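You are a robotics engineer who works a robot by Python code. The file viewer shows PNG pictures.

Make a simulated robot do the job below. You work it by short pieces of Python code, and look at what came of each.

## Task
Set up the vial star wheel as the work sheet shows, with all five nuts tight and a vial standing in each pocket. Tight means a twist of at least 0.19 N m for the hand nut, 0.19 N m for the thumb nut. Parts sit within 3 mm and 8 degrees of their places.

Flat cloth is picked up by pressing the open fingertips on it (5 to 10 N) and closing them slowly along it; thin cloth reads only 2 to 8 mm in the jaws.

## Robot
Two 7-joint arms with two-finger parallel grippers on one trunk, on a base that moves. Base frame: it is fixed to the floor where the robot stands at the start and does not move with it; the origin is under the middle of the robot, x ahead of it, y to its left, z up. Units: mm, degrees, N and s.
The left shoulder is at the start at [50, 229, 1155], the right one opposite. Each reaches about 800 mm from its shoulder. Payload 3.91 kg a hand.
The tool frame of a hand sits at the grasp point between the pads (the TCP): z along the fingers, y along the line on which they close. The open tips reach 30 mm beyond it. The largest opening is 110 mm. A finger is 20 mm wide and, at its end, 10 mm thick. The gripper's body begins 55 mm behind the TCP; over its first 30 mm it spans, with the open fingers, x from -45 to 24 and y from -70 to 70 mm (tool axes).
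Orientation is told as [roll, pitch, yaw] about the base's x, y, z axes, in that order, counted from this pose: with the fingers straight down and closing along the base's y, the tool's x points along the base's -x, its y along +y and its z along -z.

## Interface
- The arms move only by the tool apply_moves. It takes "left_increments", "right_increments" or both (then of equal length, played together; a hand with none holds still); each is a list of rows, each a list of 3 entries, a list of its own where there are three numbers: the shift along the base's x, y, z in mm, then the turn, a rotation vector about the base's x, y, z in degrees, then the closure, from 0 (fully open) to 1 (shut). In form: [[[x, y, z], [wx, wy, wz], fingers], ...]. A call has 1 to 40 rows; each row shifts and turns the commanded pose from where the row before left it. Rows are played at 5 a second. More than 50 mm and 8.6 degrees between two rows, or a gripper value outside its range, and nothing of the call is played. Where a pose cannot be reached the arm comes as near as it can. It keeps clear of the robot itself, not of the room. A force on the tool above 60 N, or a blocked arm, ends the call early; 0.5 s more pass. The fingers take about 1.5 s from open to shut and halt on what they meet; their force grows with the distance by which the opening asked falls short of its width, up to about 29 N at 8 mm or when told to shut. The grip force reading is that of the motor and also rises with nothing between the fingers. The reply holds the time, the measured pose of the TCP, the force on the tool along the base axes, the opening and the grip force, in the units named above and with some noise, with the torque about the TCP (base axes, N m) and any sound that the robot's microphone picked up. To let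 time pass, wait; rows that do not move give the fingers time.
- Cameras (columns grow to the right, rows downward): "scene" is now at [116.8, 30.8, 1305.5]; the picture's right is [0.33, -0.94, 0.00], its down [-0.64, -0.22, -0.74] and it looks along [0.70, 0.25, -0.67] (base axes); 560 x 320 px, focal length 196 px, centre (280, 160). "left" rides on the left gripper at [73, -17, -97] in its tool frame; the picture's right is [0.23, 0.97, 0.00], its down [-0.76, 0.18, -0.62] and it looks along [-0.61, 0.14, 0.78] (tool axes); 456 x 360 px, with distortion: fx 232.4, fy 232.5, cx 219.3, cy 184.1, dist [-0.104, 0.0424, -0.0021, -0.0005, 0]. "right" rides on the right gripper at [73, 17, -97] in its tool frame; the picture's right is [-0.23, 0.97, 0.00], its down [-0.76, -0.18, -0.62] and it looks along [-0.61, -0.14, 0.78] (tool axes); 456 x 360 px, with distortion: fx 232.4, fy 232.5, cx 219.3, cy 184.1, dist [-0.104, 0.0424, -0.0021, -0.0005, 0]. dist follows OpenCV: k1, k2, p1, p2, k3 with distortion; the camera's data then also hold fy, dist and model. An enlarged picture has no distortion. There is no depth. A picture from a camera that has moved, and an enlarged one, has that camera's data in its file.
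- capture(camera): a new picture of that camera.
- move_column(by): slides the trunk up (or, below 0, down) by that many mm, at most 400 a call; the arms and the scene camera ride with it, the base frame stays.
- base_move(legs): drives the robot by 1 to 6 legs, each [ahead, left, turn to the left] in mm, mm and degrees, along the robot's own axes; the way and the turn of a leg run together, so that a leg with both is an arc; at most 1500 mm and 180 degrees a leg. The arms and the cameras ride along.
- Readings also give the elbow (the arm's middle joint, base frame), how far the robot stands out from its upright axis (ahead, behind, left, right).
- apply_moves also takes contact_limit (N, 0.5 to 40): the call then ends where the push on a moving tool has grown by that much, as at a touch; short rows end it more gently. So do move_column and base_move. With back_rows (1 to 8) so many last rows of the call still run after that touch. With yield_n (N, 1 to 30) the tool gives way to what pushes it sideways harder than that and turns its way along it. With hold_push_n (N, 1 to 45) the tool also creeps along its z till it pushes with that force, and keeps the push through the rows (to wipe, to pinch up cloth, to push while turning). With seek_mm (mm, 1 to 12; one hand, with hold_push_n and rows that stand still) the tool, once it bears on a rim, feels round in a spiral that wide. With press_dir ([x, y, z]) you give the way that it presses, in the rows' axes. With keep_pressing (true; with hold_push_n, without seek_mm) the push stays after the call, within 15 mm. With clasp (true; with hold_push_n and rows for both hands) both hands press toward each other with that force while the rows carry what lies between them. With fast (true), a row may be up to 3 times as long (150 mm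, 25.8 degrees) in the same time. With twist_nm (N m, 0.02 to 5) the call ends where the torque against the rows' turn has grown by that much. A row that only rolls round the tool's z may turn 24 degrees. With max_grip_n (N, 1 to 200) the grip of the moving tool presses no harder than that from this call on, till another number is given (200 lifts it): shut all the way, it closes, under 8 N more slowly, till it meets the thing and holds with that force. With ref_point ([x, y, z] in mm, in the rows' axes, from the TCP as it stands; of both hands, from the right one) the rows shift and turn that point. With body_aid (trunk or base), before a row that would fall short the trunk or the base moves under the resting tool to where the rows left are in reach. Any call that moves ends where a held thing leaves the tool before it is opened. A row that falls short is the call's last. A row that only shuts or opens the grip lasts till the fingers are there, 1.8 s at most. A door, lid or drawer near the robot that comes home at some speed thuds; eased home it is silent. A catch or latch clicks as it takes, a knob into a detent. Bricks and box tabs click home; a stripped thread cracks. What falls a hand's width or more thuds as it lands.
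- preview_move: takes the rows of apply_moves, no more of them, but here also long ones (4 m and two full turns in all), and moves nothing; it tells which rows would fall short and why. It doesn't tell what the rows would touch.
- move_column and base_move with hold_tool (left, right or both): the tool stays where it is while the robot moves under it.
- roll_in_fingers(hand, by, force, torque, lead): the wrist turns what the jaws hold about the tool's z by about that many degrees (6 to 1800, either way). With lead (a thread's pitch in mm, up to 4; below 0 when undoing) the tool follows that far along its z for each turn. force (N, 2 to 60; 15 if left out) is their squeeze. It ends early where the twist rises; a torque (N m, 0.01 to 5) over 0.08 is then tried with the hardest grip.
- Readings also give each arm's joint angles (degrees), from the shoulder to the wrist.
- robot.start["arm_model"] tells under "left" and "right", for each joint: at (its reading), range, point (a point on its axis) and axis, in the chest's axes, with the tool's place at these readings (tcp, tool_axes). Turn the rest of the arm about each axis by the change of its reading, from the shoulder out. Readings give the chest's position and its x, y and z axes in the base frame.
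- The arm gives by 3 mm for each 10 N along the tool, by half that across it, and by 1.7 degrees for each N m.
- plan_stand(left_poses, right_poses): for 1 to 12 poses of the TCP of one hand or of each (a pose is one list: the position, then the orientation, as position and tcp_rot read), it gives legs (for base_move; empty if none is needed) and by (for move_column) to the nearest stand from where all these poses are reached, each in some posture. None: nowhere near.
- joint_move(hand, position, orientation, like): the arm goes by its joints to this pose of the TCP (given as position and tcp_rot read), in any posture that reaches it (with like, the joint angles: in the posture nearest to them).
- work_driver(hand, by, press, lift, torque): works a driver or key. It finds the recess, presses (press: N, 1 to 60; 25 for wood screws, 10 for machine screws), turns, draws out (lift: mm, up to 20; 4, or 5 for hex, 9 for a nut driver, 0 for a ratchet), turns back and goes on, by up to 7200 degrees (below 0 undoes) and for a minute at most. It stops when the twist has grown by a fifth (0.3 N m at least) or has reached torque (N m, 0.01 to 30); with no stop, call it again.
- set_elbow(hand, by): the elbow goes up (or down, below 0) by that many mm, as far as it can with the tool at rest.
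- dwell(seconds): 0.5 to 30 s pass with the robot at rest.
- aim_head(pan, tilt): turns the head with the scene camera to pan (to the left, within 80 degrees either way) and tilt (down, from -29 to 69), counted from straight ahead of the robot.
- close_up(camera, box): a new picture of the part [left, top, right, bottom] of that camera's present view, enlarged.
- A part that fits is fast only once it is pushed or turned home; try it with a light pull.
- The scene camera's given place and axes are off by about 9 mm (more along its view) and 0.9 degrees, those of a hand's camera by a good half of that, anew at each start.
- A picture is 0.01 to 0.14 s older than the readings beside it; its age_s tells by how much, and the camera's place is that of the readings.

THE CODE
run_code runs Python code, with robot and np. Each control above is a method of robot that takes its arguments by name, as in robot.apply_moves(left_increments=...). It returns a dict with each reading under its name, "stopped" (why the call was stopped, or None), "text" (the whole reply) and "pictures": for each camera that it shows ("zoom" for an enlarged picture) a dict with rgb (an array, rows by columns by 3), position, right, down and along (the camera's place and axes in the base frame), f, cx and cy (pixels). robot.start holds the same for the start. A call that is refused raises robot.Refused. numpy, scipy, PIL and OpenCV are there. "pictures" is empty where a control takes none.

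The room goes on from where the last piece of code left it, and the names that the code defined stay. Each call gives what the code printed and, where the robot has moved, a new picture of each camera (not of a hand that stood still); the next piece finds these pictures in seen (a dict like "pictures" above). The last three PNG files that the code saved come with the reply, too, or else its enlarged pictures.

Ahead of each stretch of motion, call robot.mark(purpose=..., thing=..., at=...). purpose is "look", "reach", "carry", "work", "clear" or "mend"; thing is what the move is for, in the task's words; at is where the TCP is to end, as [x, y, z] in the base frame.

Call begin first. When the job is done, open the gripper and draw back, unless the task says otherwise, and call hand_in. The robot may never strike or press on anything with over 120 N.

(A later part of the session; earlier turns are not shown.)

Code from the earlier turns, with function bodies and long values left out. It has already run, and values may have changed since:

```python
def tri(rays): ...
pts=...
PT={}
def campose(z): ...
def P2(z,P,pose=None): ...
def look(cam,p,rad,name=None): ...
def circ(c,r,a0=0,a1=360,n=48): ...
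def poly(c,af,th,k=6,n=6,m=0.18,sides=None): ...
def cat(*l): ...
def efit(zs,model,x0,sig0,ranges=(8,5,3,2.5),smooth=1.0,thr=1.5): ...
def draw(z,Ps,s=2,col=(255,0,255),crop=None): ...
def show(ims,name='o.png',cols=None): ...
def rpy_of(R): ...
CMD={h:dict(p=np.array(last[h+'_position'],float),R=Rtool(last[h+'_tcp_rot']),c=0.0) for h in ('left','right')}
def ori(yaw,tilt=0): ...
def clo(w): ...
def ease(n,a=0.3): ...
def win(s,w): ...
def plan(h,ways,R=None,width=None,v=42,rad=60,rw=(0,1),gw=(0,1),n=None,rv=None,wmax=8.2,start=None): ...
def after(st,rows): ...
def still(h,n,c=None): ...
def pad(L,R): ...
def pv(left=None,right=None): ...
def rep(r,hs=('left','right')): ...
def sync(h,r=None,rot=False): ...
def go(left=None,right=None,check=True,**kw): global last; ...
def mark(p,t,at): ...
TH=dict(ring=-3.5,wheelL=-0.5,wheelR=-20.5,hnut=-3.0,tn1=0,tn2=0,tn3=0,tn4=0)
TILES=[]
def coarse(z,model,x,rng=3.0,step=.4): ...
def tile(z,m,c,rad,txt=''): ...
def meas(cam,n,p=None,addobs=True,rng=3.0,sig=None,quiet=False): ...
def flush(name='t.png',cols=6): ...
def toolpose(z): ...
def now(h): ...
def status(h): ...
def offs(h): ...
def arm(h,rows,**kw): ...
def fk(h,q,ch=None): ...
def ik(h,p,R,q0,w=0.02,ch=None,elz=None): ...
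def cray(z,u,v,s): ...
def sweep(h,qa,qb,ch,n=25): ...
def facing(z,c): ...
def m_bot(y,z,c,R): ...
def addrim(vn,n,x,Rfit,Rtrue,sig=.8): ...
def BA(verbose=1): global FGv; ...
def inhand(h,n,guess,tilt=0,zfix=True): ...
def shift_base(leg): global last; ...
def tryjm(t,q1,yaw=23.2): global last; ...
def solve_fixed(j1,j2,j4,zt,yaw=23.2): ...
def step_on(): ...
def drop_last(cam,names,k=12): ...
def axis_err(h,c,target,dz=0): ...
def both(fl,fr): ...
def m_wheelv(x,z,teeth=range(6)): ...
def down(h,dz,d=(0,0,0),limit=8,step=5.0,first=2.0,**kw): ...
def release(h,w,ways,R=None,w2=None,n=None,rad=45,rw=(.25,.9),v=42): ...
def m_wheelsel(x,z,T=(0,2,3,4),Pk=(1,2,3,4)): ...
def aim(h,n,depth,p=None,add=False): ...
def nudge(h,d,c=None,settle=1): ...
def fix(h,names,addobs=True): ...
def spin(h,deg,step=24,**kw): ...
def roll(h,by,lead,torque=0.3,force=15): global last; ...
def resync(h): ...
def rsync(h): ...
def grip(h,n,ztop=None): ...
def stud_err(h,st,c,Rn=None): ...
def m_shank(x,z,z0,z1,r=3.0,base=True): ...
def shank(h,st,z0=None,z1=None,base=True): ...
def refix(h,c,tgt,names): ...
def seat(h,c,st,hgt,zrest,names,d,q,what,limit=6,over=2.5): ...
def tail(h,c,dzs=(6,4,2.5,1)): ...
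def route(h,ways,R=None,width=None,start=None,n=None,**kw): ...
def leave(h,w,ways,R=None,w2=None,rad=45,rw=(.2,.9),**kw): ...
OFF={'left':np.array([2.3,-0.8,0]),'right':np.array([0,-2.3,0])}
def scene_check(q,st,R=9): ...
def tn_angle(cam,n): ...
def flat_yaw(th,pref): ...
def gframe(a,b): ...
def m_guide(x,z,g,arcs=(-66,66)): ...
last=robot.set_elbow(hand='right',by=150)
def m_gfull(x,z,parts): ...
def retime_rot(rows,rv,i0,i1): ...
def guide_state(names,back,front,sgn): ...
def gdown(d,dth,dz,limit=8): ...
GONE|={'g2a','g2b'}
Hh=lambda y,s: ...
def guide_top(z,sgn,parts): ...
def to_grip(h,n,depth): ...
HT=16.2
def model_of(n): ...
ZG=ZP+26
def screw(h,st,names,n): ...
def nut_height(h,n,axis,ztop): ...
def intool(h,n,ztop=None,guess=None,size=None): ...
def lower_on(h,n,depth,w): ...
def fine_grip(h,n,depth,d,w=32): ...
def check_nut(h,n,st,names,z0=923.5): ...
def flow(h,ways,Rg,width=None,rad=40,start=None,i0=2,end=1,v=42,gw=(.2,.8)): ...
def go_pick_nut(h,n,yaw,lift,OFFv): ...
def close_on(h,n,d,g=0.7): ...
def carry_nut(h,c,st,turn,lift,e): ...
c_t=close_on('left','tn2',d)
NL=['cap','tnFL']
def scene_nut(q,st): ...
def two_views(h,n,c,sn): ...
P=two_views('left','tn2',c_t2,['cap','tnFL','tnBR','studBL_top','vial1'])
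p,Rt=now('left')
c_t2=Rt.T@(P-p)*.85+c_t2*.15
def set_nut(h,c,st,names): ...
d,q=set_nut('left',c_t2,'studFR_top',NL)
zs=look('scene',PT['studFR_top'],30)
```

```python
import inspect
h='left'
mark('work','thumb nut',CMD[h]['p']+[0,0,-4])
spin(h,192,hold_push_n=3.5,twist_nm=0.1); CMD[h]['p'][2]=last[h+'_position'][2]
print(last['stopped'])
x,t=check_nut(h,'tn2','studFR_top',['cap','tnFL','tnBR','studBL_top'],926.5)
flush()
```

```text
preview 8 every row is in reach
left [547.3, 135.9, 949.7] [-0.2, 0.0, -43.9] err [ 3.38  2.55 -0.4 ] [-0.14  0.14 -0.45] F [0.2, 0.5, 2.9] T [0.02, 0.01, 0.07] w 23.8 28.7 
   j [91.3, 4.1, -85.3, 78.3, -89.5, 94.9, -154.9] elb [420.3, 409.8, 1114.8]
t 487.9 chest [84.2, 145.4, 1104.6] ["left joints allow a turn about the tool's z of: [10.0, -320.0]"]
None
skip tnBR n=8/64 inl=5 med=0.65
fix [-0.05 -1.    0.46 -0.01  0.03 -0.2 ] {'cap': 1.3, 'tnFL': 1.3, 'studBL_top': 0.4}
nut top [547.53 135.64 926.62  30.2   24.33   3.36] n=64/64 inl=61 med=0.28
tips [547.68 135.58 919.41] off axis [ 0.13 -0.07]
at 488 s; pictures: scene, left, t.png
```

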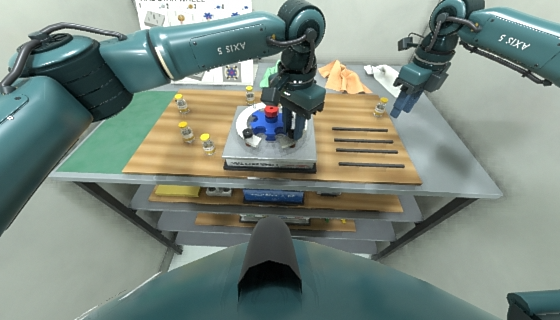

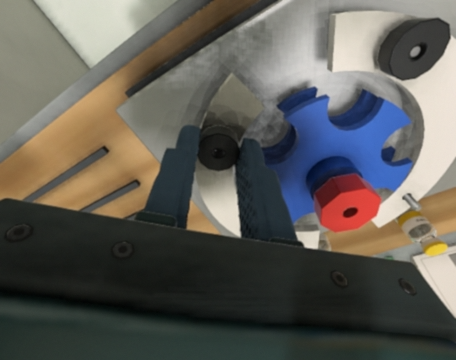

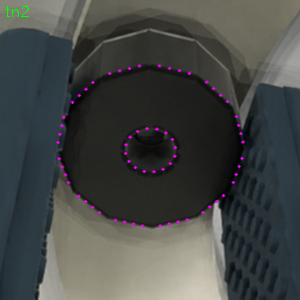

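```python
h='left'
ax=CMD[h]['R'][:,2]*(-300/13)
rows=[[[0,0,0],[0,0,0],clo(32)]]+[[[0,0,1.1/13],[float(a) for a in ax],clo(32)] for _ in range(13)]
mark('work','thumb nut',CMD[h]['p']+[0,0,-2.5])
arm(h,rows)
r=roll(h,1800,1.0,torque=0.28)
print(r['text'][-400:])
x,t=check_nut(h,'tn2','studFR_top',['cap','tnFL','tnBR','studBL_top'],924)
flush()
```

```text
preview 14 every row is in reach
left [547.9, 135.8, 948.1] [-0.2, 0.0, -103.7] err [ 3.98  2.45 -2.7 ] [ 0.05  0.19 -0.25] F [0.2, 0.3, 0.6] T [-0.03, 0.04, 0.02] w 31.9 0.1 
   j [92.6, 4.1, -87.1, 78.2, -88.0, 93.6, 145.5] elb [422.1, 410.4, 1122.3]
t 491.6 chest [84.4, 145.4, 1104.6] ["left joints allow a turn about the tool's z of: [310.0, -20.0]"]
left [547.8, 136.2, 945.6] [0.5, 0.8, -33.8] err [3.88 2.85 0.  ] [ 0.86  0.39 -0.  ] F [0.1, -0.1, 0.2] T [0.03, 0.0, 0.02] w 56.7 0.1 
   j [91.9, 3.7, -86.6, 78.0, -88.9, 94.7, -144.7] elb [423.5, 404.8, 1117.6]
t 554.8 chest [84.4, 145.4, 1104.6] ['fingers rolled: 1190.0', 'strokes: 7']
took 63.19999999999993 [('stopped', None), ('fingers rolled', 1190.0), ('strokes', 7)]
joint angles: [91.6, 52.0, -87.1, 77.9, -90.2, 94.3, -0.2]
right_elbow: [383.0, -289.1, 1112.0]
trunk travel left (down, up): [-324.0, 179.0]
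robot x, y, heading: [85.8, 146.4, 5.0]
stands out: [632.0, 295.0, 295.0, 521.0]
chest position: [84.4, 145.4, 1104.6]
chest axes: [[0.9958, 0.0912, 0.0], [-0.0912, 0.9958, 0.0], [0.0, 0.0, 1.0]]
head pan, tilt: [-3.0, 49.9]
fingers rolled: 1190.0
strokes: 7
skip tnBR n=3/64 inl=3 med=0.24
fix [-0.66  0.01  0.28 -0.    0.05 -0.1 ] {'cap': 2.7, 'tnFL': 0.7, 'studBL_top': 0.9}
nut top [547.53 135.64 922.93 -11.01  24.44   3.39] n=64/64 inl=58 med=0.26
tips [546.98 135.97 916.09] off axis [-0.57  0.32]
at 555 s; pictures: scene, left, t.png
```

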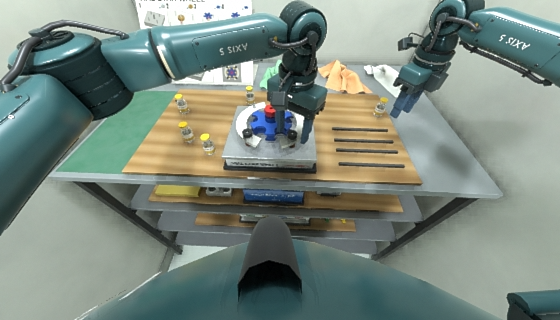

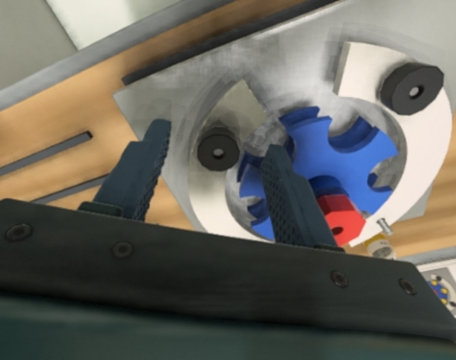

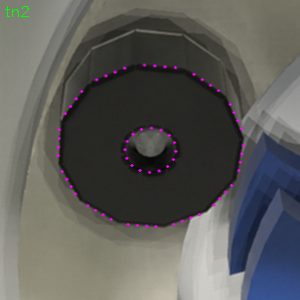

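```python
h='left'
ax=CMD[h]['R'][:,2]*(-180/8)
rows=[[[0.3,-0.2,1.1],[0,0,0],clo(32)]]+[[[0,0,0],[float(a) for a in ax],clo(32)] for _ in range(8)]
mark('work','thumb nut',CMD[h]['p']+[0,0,1])
arm(h,rows)
x,t=check_nut(h,'tn2','studFR_top',['cap','tnFL','tnBR','studBL_top'],923)
```

```text
preview 9 every row is in reach
left [547.2, 135.2, 946.5] [0.6, 0.6, 146.2] err [ 2.98  2.05 -0.2 ] [-0.83 -0.16 -0.  ] F [-0.4, -0.1, 0.4] T [0.0, 0.02, 0.03] w 31.4 0.0 
   j [92.9, 4.6, -87.7, 79.0, -87.6, 92.2, 35.5] elb [420.5, 410.7, 1119.4]
t 557.1 chest [84.4, 145.4, 1104.6] ["left joints allow a turn about the tool's z of: [200.0, -140.0]"]
skip tnFL n=54/64 inl=37 med=0.40
skip tnBR n=0/64 inl=0 med=nan
skip studBL_top n=0/24 inl=0 med=nan
fix [-0.05 -0.76 -0.26  0.01 -0.    0.  ] {'cap': 0.1}
nut top [547.56 136.6  922.21  18.22  24.35   3.34] n=62/64 inl=59 med=0.22
tips [547.84 134.81 916.04] off axis [ 0.3  -0.84]
at 557 s; pictures: scene, left, 1394_zoom.png, 1396_zoom.png, 1398_zoom.png
```

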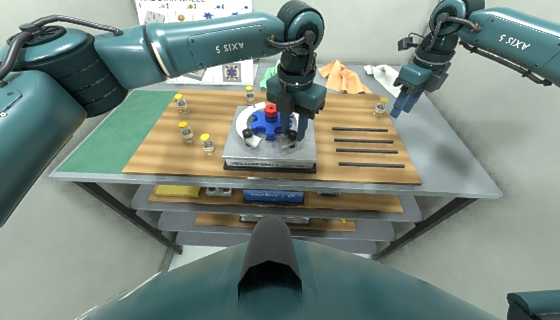

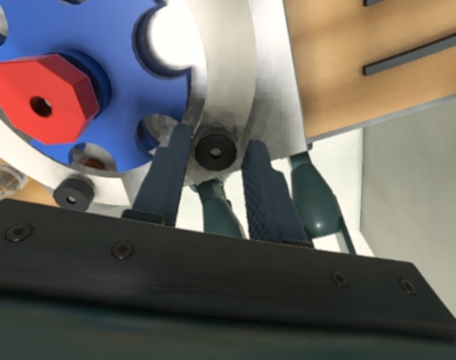

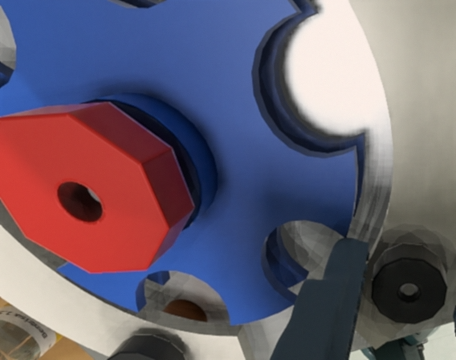

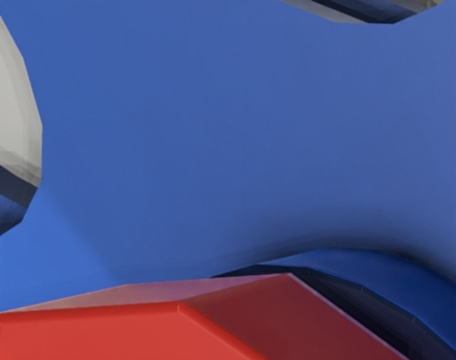

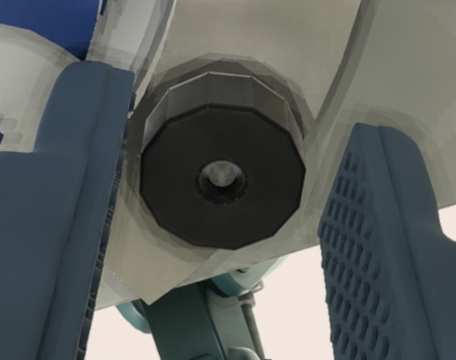

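```python
h='left'
r=roll(h,720,1.0,torque=0.28)
print(r['text'][-250:])
x,t=check_nut(h,'tn2','studFR_top',['cap','tnFL','tnBR','studBL_top'],923)
flush()
```

```text
STOPPED: the twist at the wrist rose to the torque asked for
left [547.6, 136.3, 946.2] [-0.7, 0.5, 55.3] err [3.38 3.15 0.  ] [-0.81 -0.29  0.  ] F [-0.7, 0.2, -0.7] T [-0.02, 0.02, 0.0] w 36.5 0.1 
   j [92.1, 4.9, -86.8, 79.5, -88.5, 92.8, -55.2] elb [420.1, 414.4, 1117.1]
t 583.2 chest [84.4, 145.4, 1104.6] ['fingers rolled: 267.0', 'strokes: 4', 'stopped: the twist at the wrist rose to the torque asked for']
took 26.100000000000023 [('stopped', 'the twist at the wrist rose to the torque asked for'), ('fingers rolled', 267.0), ('strokes', 4)]
95.0, 521.0]
chest position: [84.4, 145.4, 1104.6]
chest axes: [[0.9958, 0.0912, 0.0], [-0.0912, 0.9958, 0.0], [0.0, 0.0, 1.0]]
head pan, tilt: [-3.0, 49.9]
fingers rolled: 267.0
strokes: 4
stopped: the twist at the wrist rose to the torque asked for
skip cap n=5/68 inl=5 med=0.26
skip tnFL n=4/64 inl=4 med=0.13
skip tnBR n=47/64 inl=29 med=0.43
skip studBL_top n=6/24 inl=6 med=0.07
fix [0. 0. 0. 0. 0. 0.] {}
nut top [546.55 135.67 923.32  17.27  24.15   3.37] n=64/64 inl=60 med=0.30
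tips [546.62 135.93 916.42] off axis [-0.92  0.28]
at 583 s; pictures: scene, left, t.png
```

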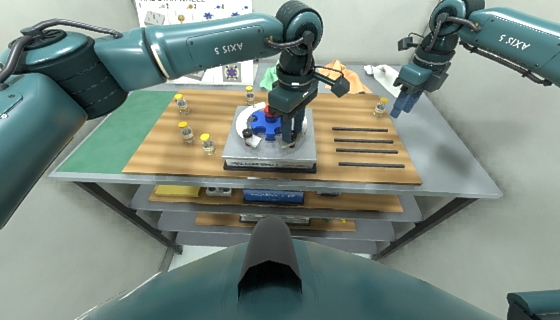

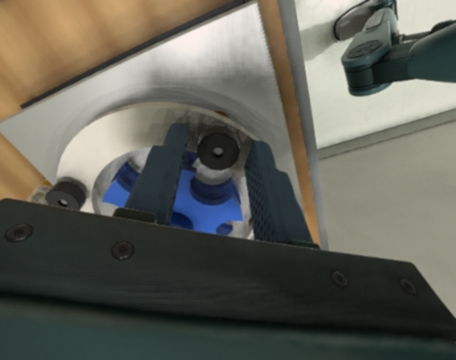

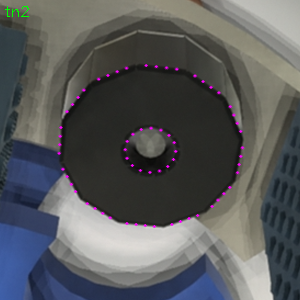

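```python
PT['tnFR']=np.array([*PT['studFR_top'][:2],923.0]); TH['tnFR']=17.27
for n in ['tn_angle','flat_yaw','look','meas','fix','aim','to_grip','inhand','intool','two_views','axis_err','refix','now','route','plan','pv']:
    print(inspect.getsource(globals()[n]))
print({k:np.round(v,1).tolist() for k,v in PT.items()}); print(TH); print(GONE)
z=look('scene',PT['tn4'],70)
show([draw(z,[],2)],'a.png')
```

```text
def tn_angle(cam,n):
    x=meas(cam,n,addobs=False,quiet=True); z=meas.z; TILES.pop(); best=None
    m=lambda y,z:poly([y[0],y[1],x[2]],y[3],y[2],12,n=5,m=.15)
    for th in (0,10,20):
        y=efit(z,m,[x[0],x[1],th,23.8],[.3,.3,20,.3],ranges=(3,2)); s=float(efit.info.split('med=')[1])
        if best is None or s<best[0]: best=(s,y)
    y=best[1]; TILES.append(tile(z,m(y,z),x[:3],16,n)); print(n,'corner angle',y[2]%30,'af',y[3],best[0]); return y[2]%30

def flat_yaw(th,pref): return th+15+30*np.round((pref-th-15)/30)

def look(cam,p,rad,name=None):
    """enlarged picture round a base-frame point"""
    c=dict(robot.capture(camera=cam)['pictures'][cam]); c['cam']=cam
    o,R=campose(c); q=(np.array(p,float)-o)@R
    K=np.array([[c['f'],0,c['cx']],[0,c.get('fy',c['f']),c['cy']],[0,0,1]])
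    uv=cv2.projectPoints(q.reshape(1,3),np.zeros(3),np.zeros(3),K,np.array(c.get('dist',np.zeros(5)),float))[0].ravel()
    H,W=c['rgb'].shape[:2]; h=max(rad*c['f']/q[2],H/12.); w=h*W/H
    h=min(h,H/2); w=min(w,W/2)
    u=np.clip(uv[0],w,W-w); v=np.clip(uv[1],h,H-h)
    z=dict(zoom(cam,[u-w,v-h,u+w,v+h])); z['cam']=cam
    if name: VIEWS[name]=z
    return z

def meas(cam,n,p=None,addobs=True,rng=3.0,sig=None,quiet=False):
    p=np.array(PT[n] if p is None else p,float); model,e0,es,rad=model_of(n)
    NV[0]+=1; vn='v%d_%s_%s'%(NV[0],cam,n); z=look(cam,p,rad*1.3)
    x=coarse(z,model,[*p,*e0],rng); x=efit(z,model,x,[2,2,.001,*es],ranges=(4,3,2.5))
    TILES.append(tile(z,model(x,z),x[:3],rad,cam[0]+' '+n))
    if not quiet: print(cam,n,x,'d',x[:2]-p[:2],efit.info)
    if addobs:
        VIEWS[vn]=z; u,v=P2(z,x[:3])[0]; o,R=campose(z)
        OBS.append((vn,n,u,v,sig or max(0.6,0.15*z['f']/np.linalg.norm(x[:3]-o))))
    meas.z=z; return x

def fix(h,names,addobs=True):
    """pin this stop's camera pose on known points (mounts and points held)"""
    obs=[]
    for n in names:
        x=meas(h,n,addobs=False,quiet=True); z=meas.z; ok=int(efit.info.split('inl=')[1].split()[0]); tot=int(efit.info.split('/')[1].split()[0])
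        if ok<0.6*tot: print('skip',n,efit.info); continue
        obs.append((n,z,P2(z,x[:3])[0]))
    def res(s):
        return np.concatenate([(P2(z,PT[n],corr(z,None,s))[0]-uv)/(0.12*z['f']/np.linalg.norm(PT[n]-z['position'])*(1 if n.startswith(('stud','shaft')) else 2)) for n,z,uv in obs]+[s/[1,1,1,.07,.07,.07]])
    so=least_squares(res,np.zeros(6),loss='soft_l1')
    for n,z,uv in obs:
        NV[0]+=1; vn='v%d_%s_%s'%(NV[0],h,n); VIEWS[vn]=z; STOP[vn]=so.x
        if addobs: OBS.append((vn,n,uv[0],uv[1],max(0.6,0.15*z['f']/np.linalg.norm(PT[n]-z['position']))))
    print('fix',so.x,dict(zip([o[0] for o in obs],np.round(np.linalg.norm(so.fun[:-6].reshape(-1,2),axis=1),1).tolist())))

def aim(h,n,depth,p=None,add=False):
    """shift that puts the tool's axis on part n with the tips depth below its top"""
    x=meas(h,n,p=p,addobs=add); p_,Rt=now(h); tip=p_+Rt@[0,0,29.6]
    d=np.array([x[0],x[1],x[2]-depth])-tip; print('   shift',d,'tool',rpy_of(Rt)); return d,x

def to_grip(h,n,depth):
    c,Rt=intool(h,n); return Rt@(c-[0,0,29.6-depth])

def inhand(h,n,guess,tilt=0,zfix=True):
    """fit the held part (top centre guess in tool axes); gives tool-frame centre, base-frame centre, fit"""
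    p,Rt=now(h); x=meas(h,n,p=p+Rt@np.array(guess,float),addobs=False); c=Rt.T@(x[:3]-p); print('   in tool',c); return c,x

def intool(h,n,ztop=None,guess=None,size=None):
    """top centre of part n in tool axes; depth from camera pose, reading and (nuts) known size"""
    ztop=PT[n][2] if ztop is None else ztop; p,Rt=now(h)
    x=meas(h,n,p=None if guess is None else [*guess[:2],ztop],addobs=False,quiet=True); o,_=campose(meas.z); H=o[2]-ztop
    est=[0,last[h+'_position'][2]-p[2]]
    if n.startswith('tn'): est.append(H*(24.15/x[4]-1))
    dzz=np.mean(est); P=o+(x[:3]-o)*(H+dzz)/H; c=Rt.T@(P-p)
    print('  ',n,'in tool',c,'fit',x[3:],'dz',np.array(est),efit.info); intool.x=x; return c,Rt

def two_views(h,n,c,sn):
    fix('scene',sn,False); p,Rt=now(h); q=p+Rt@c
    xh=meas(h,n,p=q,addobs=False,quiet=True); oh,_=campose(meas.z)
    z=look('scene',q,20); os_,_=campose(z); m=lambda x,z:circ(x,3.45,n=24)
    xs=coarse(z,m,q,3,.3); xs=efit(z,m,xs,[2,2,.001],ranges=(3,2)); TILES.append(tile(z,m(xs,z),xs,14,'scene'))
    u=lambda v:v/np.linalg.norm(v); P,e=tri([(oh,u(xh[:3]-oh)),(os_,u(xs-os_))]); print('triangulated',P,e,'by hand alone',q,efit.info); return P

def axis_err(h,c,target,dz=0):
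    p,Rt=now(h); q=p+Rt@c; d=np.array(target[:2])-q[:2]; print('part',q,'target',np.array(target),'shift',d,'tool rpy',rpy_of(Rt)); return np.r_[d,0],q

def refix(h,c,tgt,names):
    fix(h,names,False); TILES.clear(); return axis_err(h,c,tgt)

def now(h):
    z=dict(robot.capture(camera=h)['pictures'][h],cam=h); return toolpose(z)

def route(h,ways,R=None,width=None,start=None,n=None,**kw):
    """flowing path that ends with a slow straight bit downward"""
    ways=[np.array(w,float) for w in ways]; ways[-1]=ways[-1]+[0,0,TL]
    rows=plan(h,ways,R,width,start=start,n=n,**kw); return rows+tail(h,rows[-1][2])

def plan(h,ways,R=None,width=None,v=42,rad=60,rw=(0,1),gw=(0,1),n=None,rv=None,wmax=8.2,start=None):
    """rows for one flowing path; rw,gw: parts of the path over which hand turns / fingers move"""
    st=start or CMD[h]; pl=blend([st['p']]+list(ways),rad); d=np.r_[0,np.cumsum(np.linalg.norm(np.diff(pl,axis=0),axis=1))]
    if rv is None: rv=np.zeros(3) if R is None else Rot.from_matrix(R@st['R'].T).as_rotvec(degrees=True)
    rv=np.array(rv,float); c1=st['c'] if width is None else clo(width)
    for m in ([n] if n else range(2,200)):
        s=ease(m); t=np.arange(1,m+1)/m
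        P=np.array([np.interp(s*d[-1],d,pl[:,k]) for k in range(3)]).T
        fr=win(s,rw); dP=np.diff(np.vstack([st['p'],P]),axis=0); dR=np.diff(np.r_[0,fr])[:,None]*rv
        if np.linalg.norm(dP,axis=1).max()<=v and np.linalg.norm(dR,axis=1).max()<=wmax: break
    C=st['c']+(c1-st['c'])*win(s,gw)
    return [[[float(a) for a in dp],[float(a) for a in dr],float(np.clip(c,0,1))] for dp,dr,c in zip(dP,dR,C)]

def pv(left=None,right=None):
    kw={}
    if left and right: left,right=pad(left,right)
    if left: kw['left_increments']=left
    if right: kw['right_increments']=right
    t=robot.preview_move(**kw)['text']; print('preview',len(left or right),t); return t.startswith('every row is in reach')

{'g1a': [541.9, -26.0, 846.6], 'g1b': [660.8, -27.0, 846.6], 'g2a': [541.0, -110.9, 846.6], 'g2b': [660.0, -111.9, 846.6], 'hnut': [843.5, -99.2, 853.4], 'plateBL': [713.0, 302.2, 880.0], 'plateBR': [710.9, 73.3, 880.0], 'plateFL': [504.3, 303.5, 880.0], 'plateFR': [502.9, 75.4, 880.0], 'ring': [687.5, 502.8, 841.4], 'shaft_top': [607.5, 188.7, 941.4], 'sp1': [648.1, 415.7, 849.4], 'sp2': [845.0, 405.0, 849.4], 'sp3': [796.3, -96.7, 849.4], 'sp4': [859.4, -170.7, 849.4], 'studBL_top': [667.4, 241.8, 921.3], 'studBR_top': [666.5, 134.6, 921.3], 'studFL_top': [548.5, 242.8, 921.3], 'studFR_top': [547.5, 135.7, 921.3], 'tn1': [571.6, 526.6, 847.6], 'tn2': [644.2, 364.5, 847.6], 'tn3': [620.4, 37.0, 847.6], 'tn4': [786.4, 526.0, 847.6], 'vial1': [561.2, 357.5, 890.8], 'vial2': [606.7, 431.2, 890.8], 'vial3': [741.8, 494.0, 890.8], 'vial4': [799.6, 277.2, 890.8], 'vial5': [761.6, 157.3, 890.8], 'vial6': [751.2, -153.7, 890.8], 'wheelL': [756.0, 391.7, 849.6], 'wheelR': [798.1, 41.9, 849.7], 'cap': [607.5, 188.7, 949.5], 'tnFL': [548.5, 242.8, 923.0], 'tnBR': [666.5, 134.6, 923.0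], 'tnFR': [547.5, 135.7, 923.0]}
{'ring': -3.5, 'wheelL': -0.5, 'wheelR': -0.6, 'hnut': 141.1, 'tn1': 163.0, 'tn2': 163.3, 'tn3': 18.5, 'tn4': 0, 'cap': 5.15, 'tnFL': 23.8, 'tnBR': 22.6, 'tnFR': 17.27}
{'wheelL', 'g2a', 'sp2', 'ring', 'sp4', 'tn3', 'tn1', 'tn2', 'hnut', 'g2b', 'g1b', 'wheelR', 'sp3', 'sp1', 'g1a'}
at 583 s; pictures: a.png
```

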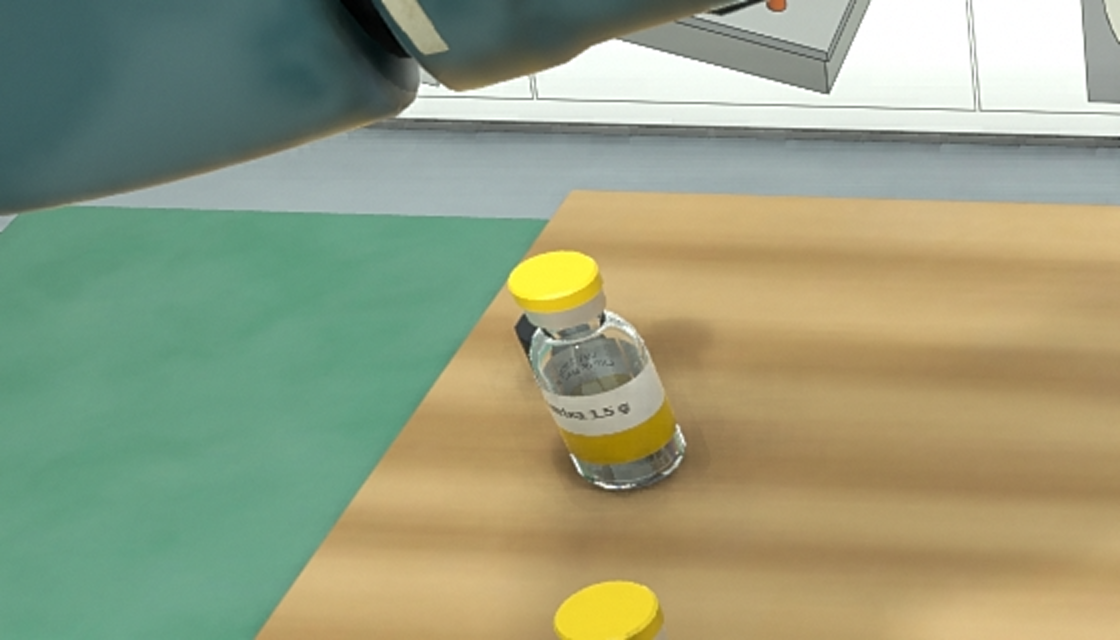

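```python
h='left'; rsync(h); p0=CMD[h]['p'].copy()
g=np.array([786.4-104.4-3,526-1.8,950.])
rows=flow(h,[np.r_[p0[:2],1005],np.r_[g[:2],995],g],ori(45),36,rad=45)
mark('reach','thumb nut',g+[104.4+3,1.8,0])
arm(h,rows)
shift_base([104,-9.3,0])
TILES.clear()
TH['tn4']=tn_angle('left','tn4')
x=meas('left','tn4',addobs=False); x3=meas('left','vial3',addobs=False)
flush()
```

```text
preview 21 every row is in reach
left [681.4, 527.8, 950.8] [0.0, 0.0, 44.9] err [2.4 3.6 0.8] [ 0.  -0.  -0.1] F [-0.1, 0.0, 0.2] T [0.02, 0.01, -0.01] w 36.5 0.0 
   j [92.2, 28.3, -85.9, 38.2, -92.7, 94.8, -130.5] elb [381.1, 529.4, 1114.5]
t 587.5 chest [84.3, 145.5, 1104.6] ["left joints allow a turn about the tool's z of: [40.0, -300.0]"]
left [785.7, 528.8, 950.0] [0.1, 0.1, 45.0] err [1.85 2.45 0.  ] [ 0.    0.14 -0.  ] F [-0.9, 0.2, -0.6] T [-0.05, 0.03, -0.01] w 36.5 0.0 
   j [92.3, 28.3, -85.9, 38.2, -92.7, 94.8, -130.5] elb [490.1, 533.6, 1113.8]
right [754.1, -151.3, 943.6] [0.1, 0.0, -148.5] err [ 2.54 -2.02  1.22] [-0.09 -0.05  0.5 ] F [0.5, 0.2, -0.2] T [0.0, 0.04, 0.01] w 36.5 0.0 
   j [91.6, 52.0, -87.1, 77.9, -90.2, 94.3, -0.2] elb [486.0, -291.8, 1108.9]
t 588.9 chest [189.8, 143.7, 1105.4] 
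[189.3, 145.6, 5.2] [685.0, 295.0, 415.0, 521.0] [104.85   2.15   0.  ]
tn4 corner angle 16.302694379353337 af 24.201050010719953 0.23
left tn4 [786.18 526.33 847.63  16.5   24.16   3.5 ] d [-0.22  0.3 ] n=62/64 inl=56 med=0.30
left vial3 [741.87 494.26 890.78  11.25] d [0.05 0.27] n=40/40 inl=36 med=0.38
at 589 s; pictures: scene, right, left, t.png
```

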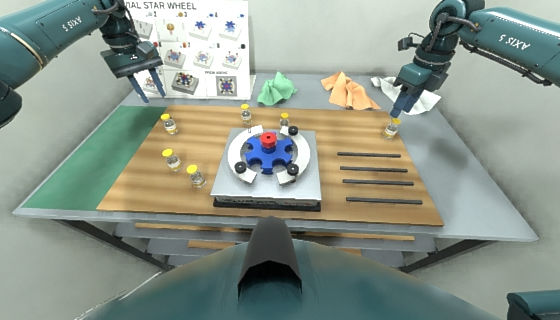

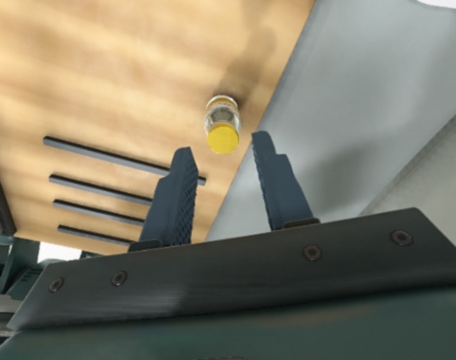

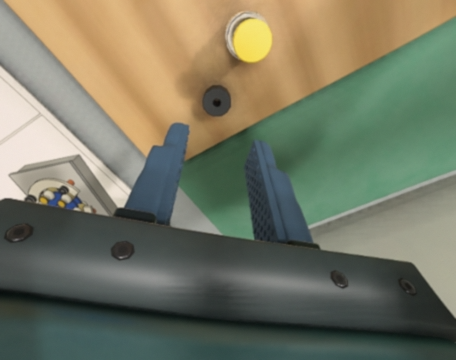

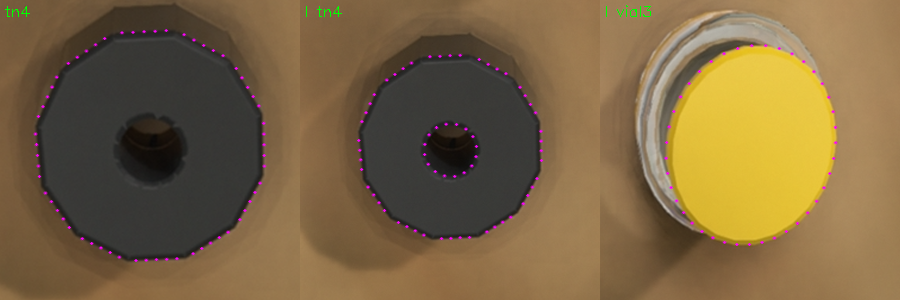

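```python
h='left'; rsync(h); TH['tn4']=16.4
d,x=aim(h,'tn4',6.5); yaw=flat_yaw(TH['tn4'],60); print(yaw)
g=CMD[h]['p']+d+[0,0,1.0]
rows=flow(h,[g],ori(yaw),36,i0=0)
mark('reach','thumb nut',g+OFF[h]); arm(h,rows)
TILES.clear(); d=to_grip(h,'tn4',6.5); print('left over',d); flush()
```

```text
left tn4 [786.18 526.33 847.63  16.46  24.16   3.5 ] d [-0.22  0.3 ] n=62/64 inl=55 med=0.26
   shift [  0.5   -2.7  -78.81] tool [ 0.04  0.13 45.06]
61.4
preview 11 every row is in reach
left [786.6, 526.3, 872.3] [-0.2, -0.1, 61.4] err [2.25 2.65 0.11] [-0.01 -0.22 -0.  ] F [0.0, -0.2, 0.5] T [0.0, 0.0, -0.05] w 36.5 0.1 
   j [84.7, 28.2, -86.4, 38.4, -93.7, 86.6, -113.8] elb [485.2, 532.8, 1079.9]
t 591.3 chest [190.0, 143.9, 1105.4] ["left joints allow a turn about the tool's z of: [50.0, -280.0]"]
   tn4 in tool [ 0.55  0.73 24.71] fit [16.43 23.79  3.31] dz [0.   0.8  1.75] n=59/64 inl=49 med=0.52
left over [-0.9  -0.13 -1.62]
at 591 s; pictures: scene, left, t.png
```

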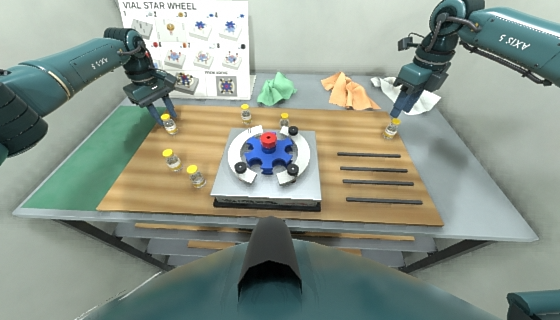

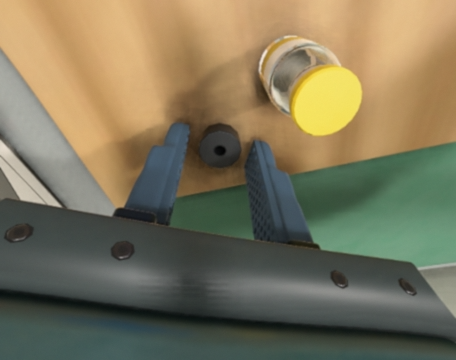

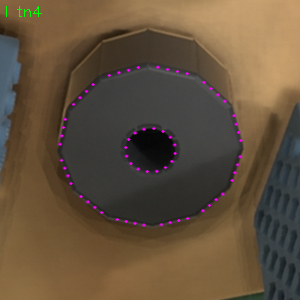

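```python
h='left'; d[2]=-1.0
c=close_on(h,'tn4',d); print(c); flush()
```

```text
left [786.4, 525.6, 870.0] [-0.1, 0.1, 61.4] err [ 2.68  2.05 -1.19] [-0.14 -0.04 -0.07] F [0.5, -0.7, 1.0] T [0.0, -0.02, -0.04] w 22.8 29.5 
   j [84.6, 28.0, -86.4, 38.0, -93.6, 86.8, -114.0] elb [486.6, 533.3, 1077.9]
t 592.0 chest [189.9, 143.9, 1105.4] ["left joints allow a turn about the tool's z of: [50.0, -280.0]"]
   tn4 in tool [-0.88  0.05 23.49] fit [17.45 23.48  3.32] dz [ 0.   -0.05  3.28] n=62/64 inl=43 med=0.33
[-0.88  0.05 23.49]
at 592 s; pictures: scene, left, t.png
```

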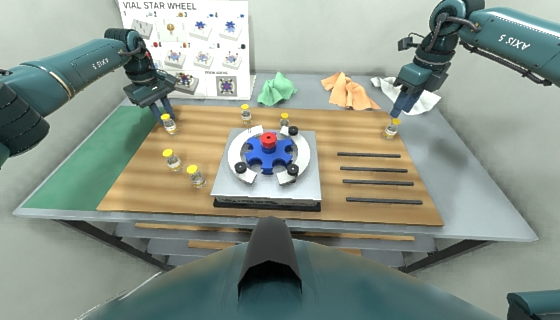

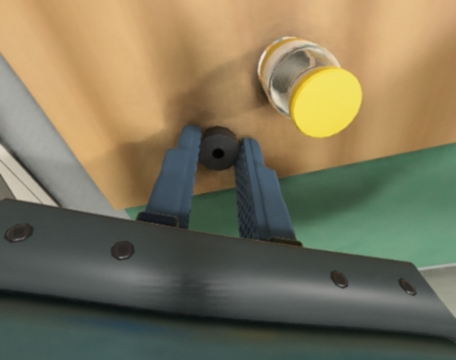

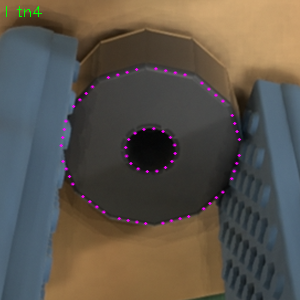

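```python
h='left'; c=np.array([-0.2,0.05,22.4])
carry_nut(h,c,'studBL_top',70,990,np.array([2.8,2.0,0.]))
TH['tn4']=rpy_of(now(h)[1])[2]+15
TILES.clear(); fix(h,['cap','tnBR','tnFL','tnFR','studBL_top','vial5','vial4'],False)
d,q=axis_err(h,c,PT['studBL_top'])
P=two_views(h,'tn4',c,['cap','tnFL','tnFR','tnBR'])
flush()
```

```text
preview 19 every row is in reach
left [665.2, 242.9, 965.7] [0.0, 0.0, 131.4] err [0.4  3.22 0.31] [-0.   -0.   -0.08] F [0.0, -1.0, 0.7] T [-0.01, 0.03, -0.02] w 22.7 28.9 
   j [92.0, 20.3, -83.5, 86.7, -88.7, 97.4, 12.6] elb [504.8, 494.5, 1114.6]
t 595.9 chest [190.1, 143.9, 1105.4] ["left joints allow a turn about the tool's z of: [180.0, -160.0]"]
skip tnFL n=37/64 inl=21 med=0.55
skip studBL_top n=9/24 inl=8 med=0.40
skip vial5 n=0/40 inl=0 med=nan
skip vial4 n=0/40 inl=0 med=nan
fix [-0.26 -0.02 -0.27 -0.   -0.   -0.04] {'cap': 1.7, 'tnBR': 0.6, 'tnFR': 0.5}
part [666.63 242.4  942.2 ] target [667.43 241.79 921.29] shift [ 0.8 -0.6] tool rpy [ -0.04  -0.01 131.32]
fix [ 0.3   0.1   0.12  0.    0.01 -0.01] {'cap': 1.3, 'tnFL': 1.1, 'tnFR': 0.6, 'tnBR': 0.1}
triangulated [667.29 242.79 943.08] [0.7, 0.7] by hand alone [666.63 242.4  942.2 ] n=16/24 inl=10 med=0.68
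at 596 s; pictures: scene, left, t.png
```

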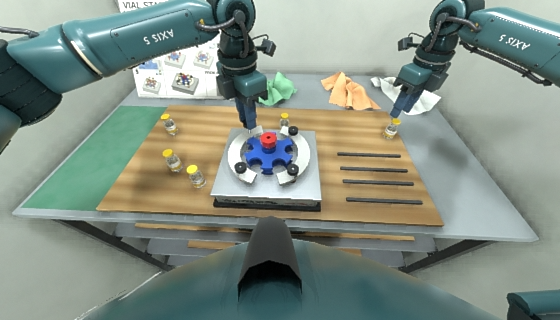

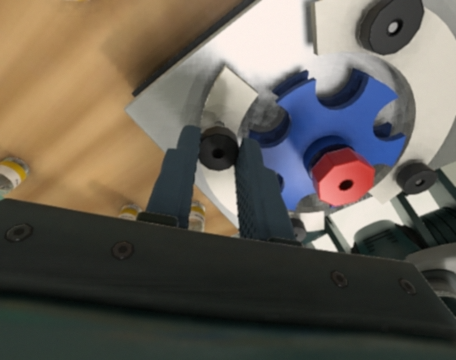

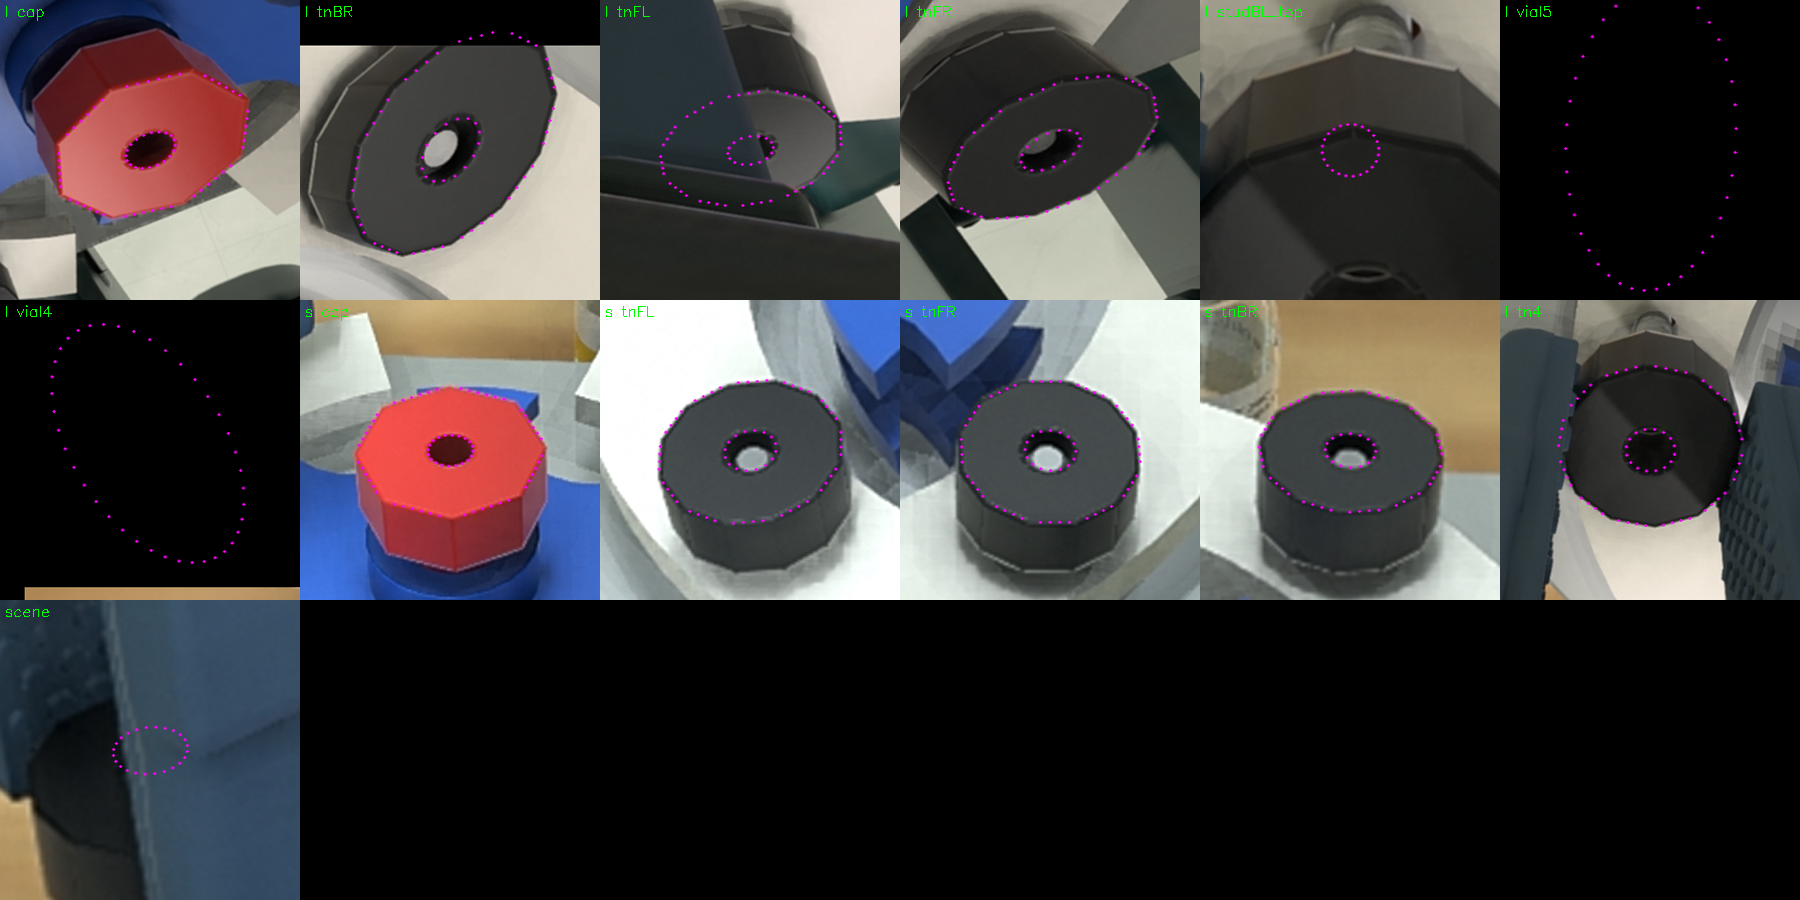

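```python
h='left'; TILES.clear()
for k in range(2):
    c2,x=inhand(h,'tn4',c)
p,Rt=now(h); q=p+Rt@c2; print(q)
z=look('scene',q+[0,0,-10],30)
th=x[3]
pts=np.vstack([poly(q,24.0,th,12,n=5,m=.15),poly(q-[0,0,HT],24.0,th,12,n=5,m=.15),circ(PT['studBL_top'],3.0,n=16)])
im=draw(z,[],2)
from PIL import ImageDraw
D=ImageDraw.Draw(im)
for u,v in P2(z,pts): D.ellipse([2*u-1,2*v-1,2*u+1,2*v+1],fill=(255,0,255))
show([im],'a.png')
```

```text
left tn4 [666.96 242.4  942.2  147.5   24.16   3.22] d [0.33 0.01] n=50/64 inl=41 med=0.25
   in tool [ 0.02 -0.2  22.4 ]
left tn4 [666.97 242.4  942.2  147.63  24.16   3.26] d [0.34 0.01] n=49/64 inl=40 med=0.22
   in tool [ 0.02 -0.21 22.4 ]
[666.97 242.4  942.2 ]
Traceback (most recent call last):
  File "code127", line 7, in <module>
    pts=np.vstack([poly(q,24.0,th,12,n=5,m=.15),poly(q-[0,0,HT],24.0,th,12,n=5,m=.15),circ(PT['studBL_top'],3.0,n=16)])
ValueError: all the input array dimensions except for the concatenation axis must match exactly, but along dimension 1, the array at index 0 has size 60 and the array at index 2 has size 16
at 596 s; pictures: 1478_zoom.png, 1481_zoom.png, 1484_zoom.png
```

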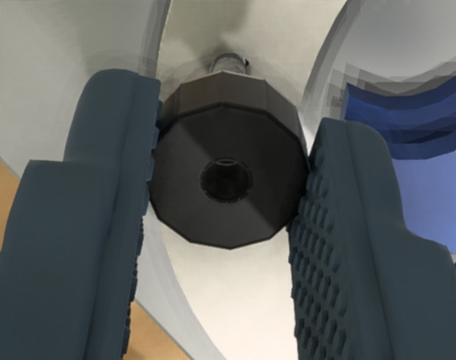

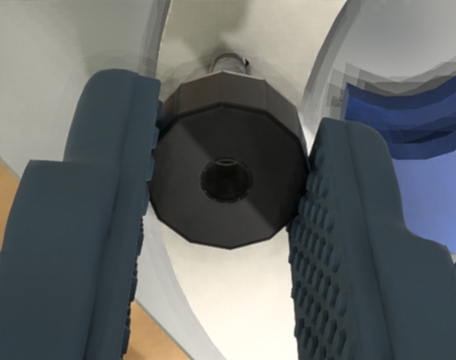

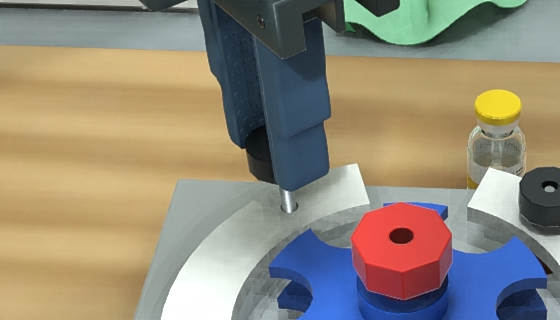

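```python
h='left'; c=c2.copy(); names=['cap','tnBR','tnFR']
d,q=set_nut(h,c,'studBL_top',names)
print(last['stopped']); TILES.clear(); c3,x=inhand(h,'tn4',c); flush()
```

```text
part [666.97 242.4  942.2 ] target [667.43 241.79 921.29] shift [ 0.46 -0.61] tool rpy [ -0.04  -0.01 131.32]
preview 9 every row is in reach
STOPPED: stopped in row 5 (left hand): the force on the tool changed by as much as was asked; the commanded pose now lies on the row's line, as far along as the tool got
left [665.7, 242.3, 961.0] [-0.1, 0.0, 131.4] err [ 0.54  3.11 12.81] [ 0.07 -0.07 -0.08] F [0.0, -0.1, 1.0] T [0.01, 0.02, -0.01] w 22.7 29.5 
   j [91.5, 20.4, -83.7, 86.9, -89.1, 97.0, 12.6] elb [506.2, 494.1, 1113.2]
t 597.5 chest [190.0, 143.9, 1105.3] ["left joints allow a turn about the tool's z of: [180.0, -160.0]", "stopped in row 5 (left hand): the force on the tool changed by as much as was asked; the commanded pose now lies on the row's line, as far along as the tool got"]
went 4.7 of 17.2
fix [-0.56 -0.63 -0.71  0.01 -0.03 -0.02] {'cap': 1.3, 'tnBR': 0.5, 'tnFR': 0.6}
part [666.7  242.67 937.96] target [667.43 241.79 921.29] shift [ 0.72 -0.88] tool rpy [ -0.14  -0.02 131.41]
bottom below tip -0.46217631636022816
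stopped in row 5 (left hand): the force on the tool changed by as much as was asked; the commanded pose now lies on the row's line, as far along as the tool got
left tn4 [666.71 242.68 937.96 147.94  24.15   3.18] d [0.01 0.  ] n=50/64 inl=43 med=0.23
   in tool [ 0.02 -0.21 22.4 ]
at 598 s; pictures: scene, left, t.png
```

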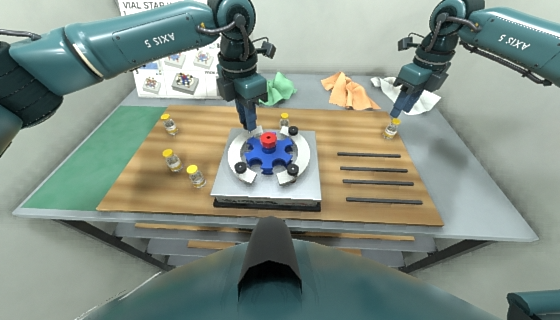

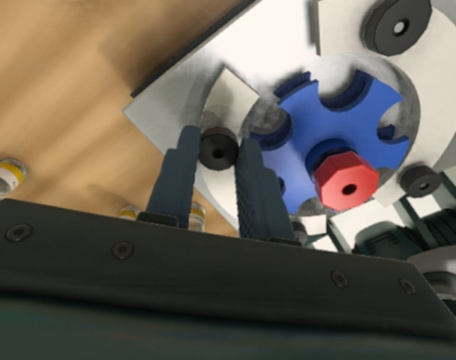

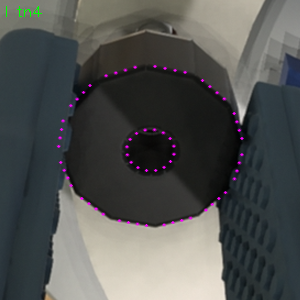

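```python
h='left'; mark('carry','thumb nut',[667.4,241.8,950])
nudge(h,d*0.9+[0,0,0.4],settle=1); d,q=refix(h,c,PT['studBL_top'],names)
if np.linalg.norm(d)<0.7:
    down(h,q[2]-HT-PT['studBL_top'][2]+12.5,d*.6 if np.linalg.norm(d)>.3 else (0,0,0),limit=4.5,step=2.5,first=0.3)
    d,q=refix(h,c,PT['studBL_top'],names); print('bottom below tip',PT['studBL_top'][2]-(q[2]-HT))
TILES.clear(); c3,x=inhand(h,'tn4',c); flush()
```

```text
left [665.1, 241.7, 961.0] [-0.1, 0.0, 131.4] err [-0.72  3.31 -0.4 ] [ 0.07 -0.07 -0.08] F [-0.5, -0.9, -1.0] T [-0.02, -0.02, -0.02] w 22.7 28.8 
   j [91.5, 20.2, -83.7, 86.8, -89.1, 97.0, 12.7] elb [504.0, 490.8, 1116.4]
t 598.0 chest [190.0, 143.8, 1105.4] ["left joints allow a turn about the tool's z of: [180.0, -160.0]"]
fix [ 0.31  0.51  0.23  0.03 -0.01  0.  ] {'cap': 1.0, 'tnBR': 0.8, 'tnFR': 1.1}
part [666.55 241.48 938.02] target [667.43 241.79 921.29] shift [0.87 0.31] tool rpy [ -0.17  -0.02 131.39]
left tn4 [666.56 241.5  938.02 147.84  24.15   3.27] d [0.   0.02] n=53/64 inl=41 med=0.25
   in tool [ 0.   -0.22 22.4 ]
at 598 s; pictures: scene, t.png
```

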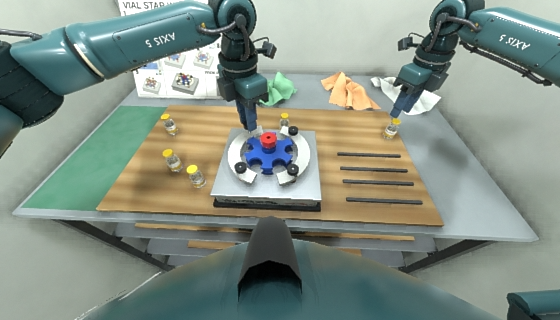

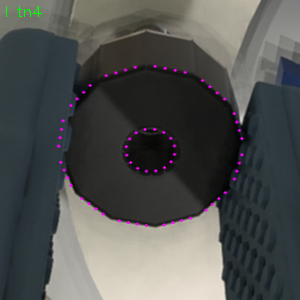

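```python
h='left'
nudge(h,[0.9,0.25,0.2],settle=0); d,q=refix(h,c,PT['studBL_top'],names)
if np.linalg.norm(d)<0.75:
    down(h,q[2]-HT-PT['studBL_top'][2]+12.5,d*.6 if np.linalg.norm(d)>.3 else (0,0,0),limit=4.5,step=2.5,first=0.3)
    d,q=refix(h,c,PT['studBL_top'],names); print('bottom below tip',PT['studBL_top'][2]-(q[2]-HT))
TILES.clear(); c3,x=inhand(h,'tn4',c); flush()
```

```text
left [666.9, 241.9, 960.0] [0.0, 0.0, 131.4] err [ 0.18  3.26 -1.6 ] [-0.   -0.   -0.08] F [0.8, 0.6, -0.2] T [0.01, 0.04, -0.04] w 22.7 28.7 
   j [91.5, 20.1, -83.7, 86.5, -89.1, 96.9, 12.5] elb [505.6, 493.1, 1113.7]
t 598.4 chest [190.1, 143.8, 1105.4] ["left joints allow a turn about the tool's z of: [180.0, -160.0]"]
fix [ 0.23 -0.22 -0.87  0.04 -0.04  0.01] {'cap': 0.8, 'tnBR': 1.0, 'tnFR': 1.0}
part [667.64 241.57 937.82] target [667.43 241.79 921.29] shift [-0.22  0.22] tool rpy [ -0.15   0.07 131.36]
preview 7 every row is in reach
STOPPED: stopped in row 7 (left hand): the force on the tool changed by as much as was asked; the commanded pose now lies on the row's line, as far along as the tool got
left [667.7, 242.4, 950.8] [0.0, -0.1, 131.4] err [1.11 3.63 2.02] [ 0.07  0.07 -0.08] F [-3.0, 0.1, -0.4] T [0.04, -0.01, 0.01] w 22.6 29.2 
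   j [90.6, 20.0, -84.3, 86.4, -89.9, 96.1, 12.4] elb [506.8, 492.2, 1108.4]
t 600.3 chest [189.7, 143.8, 1105.3] ["left joints allow a turn about the tool's z of: [180.0, -160.0]", "stopped in row 7 (left hand): the force on the tool changed by as much as was asked; the commanded pose now lies on the row's line, as far along as the tool got"]
went 9.2 of 12.8
fix [ 0.47  0.33 -0.82  0.03 -0.01 -0.  ] {'cap': 1.4, 'tnBR': 0.7, 'tnFR': 1.0}
part [668.17 241.1  927.86] target [667.43 241.79 921.29] shift [-0.75  0.69] tool rpy [ -0.1   -0.03 131.4 ]
bottom below tip 9.631981308433751
left tn4 [667.96 241.28 927.86 154.92  24.09   3.13] d [-0.21  0.18] n=50/64 inl=44 med=0.25
   in tool [-0.26 -0.17 22.4 ]
at 600 s; pictures: scene, left, t.png
```

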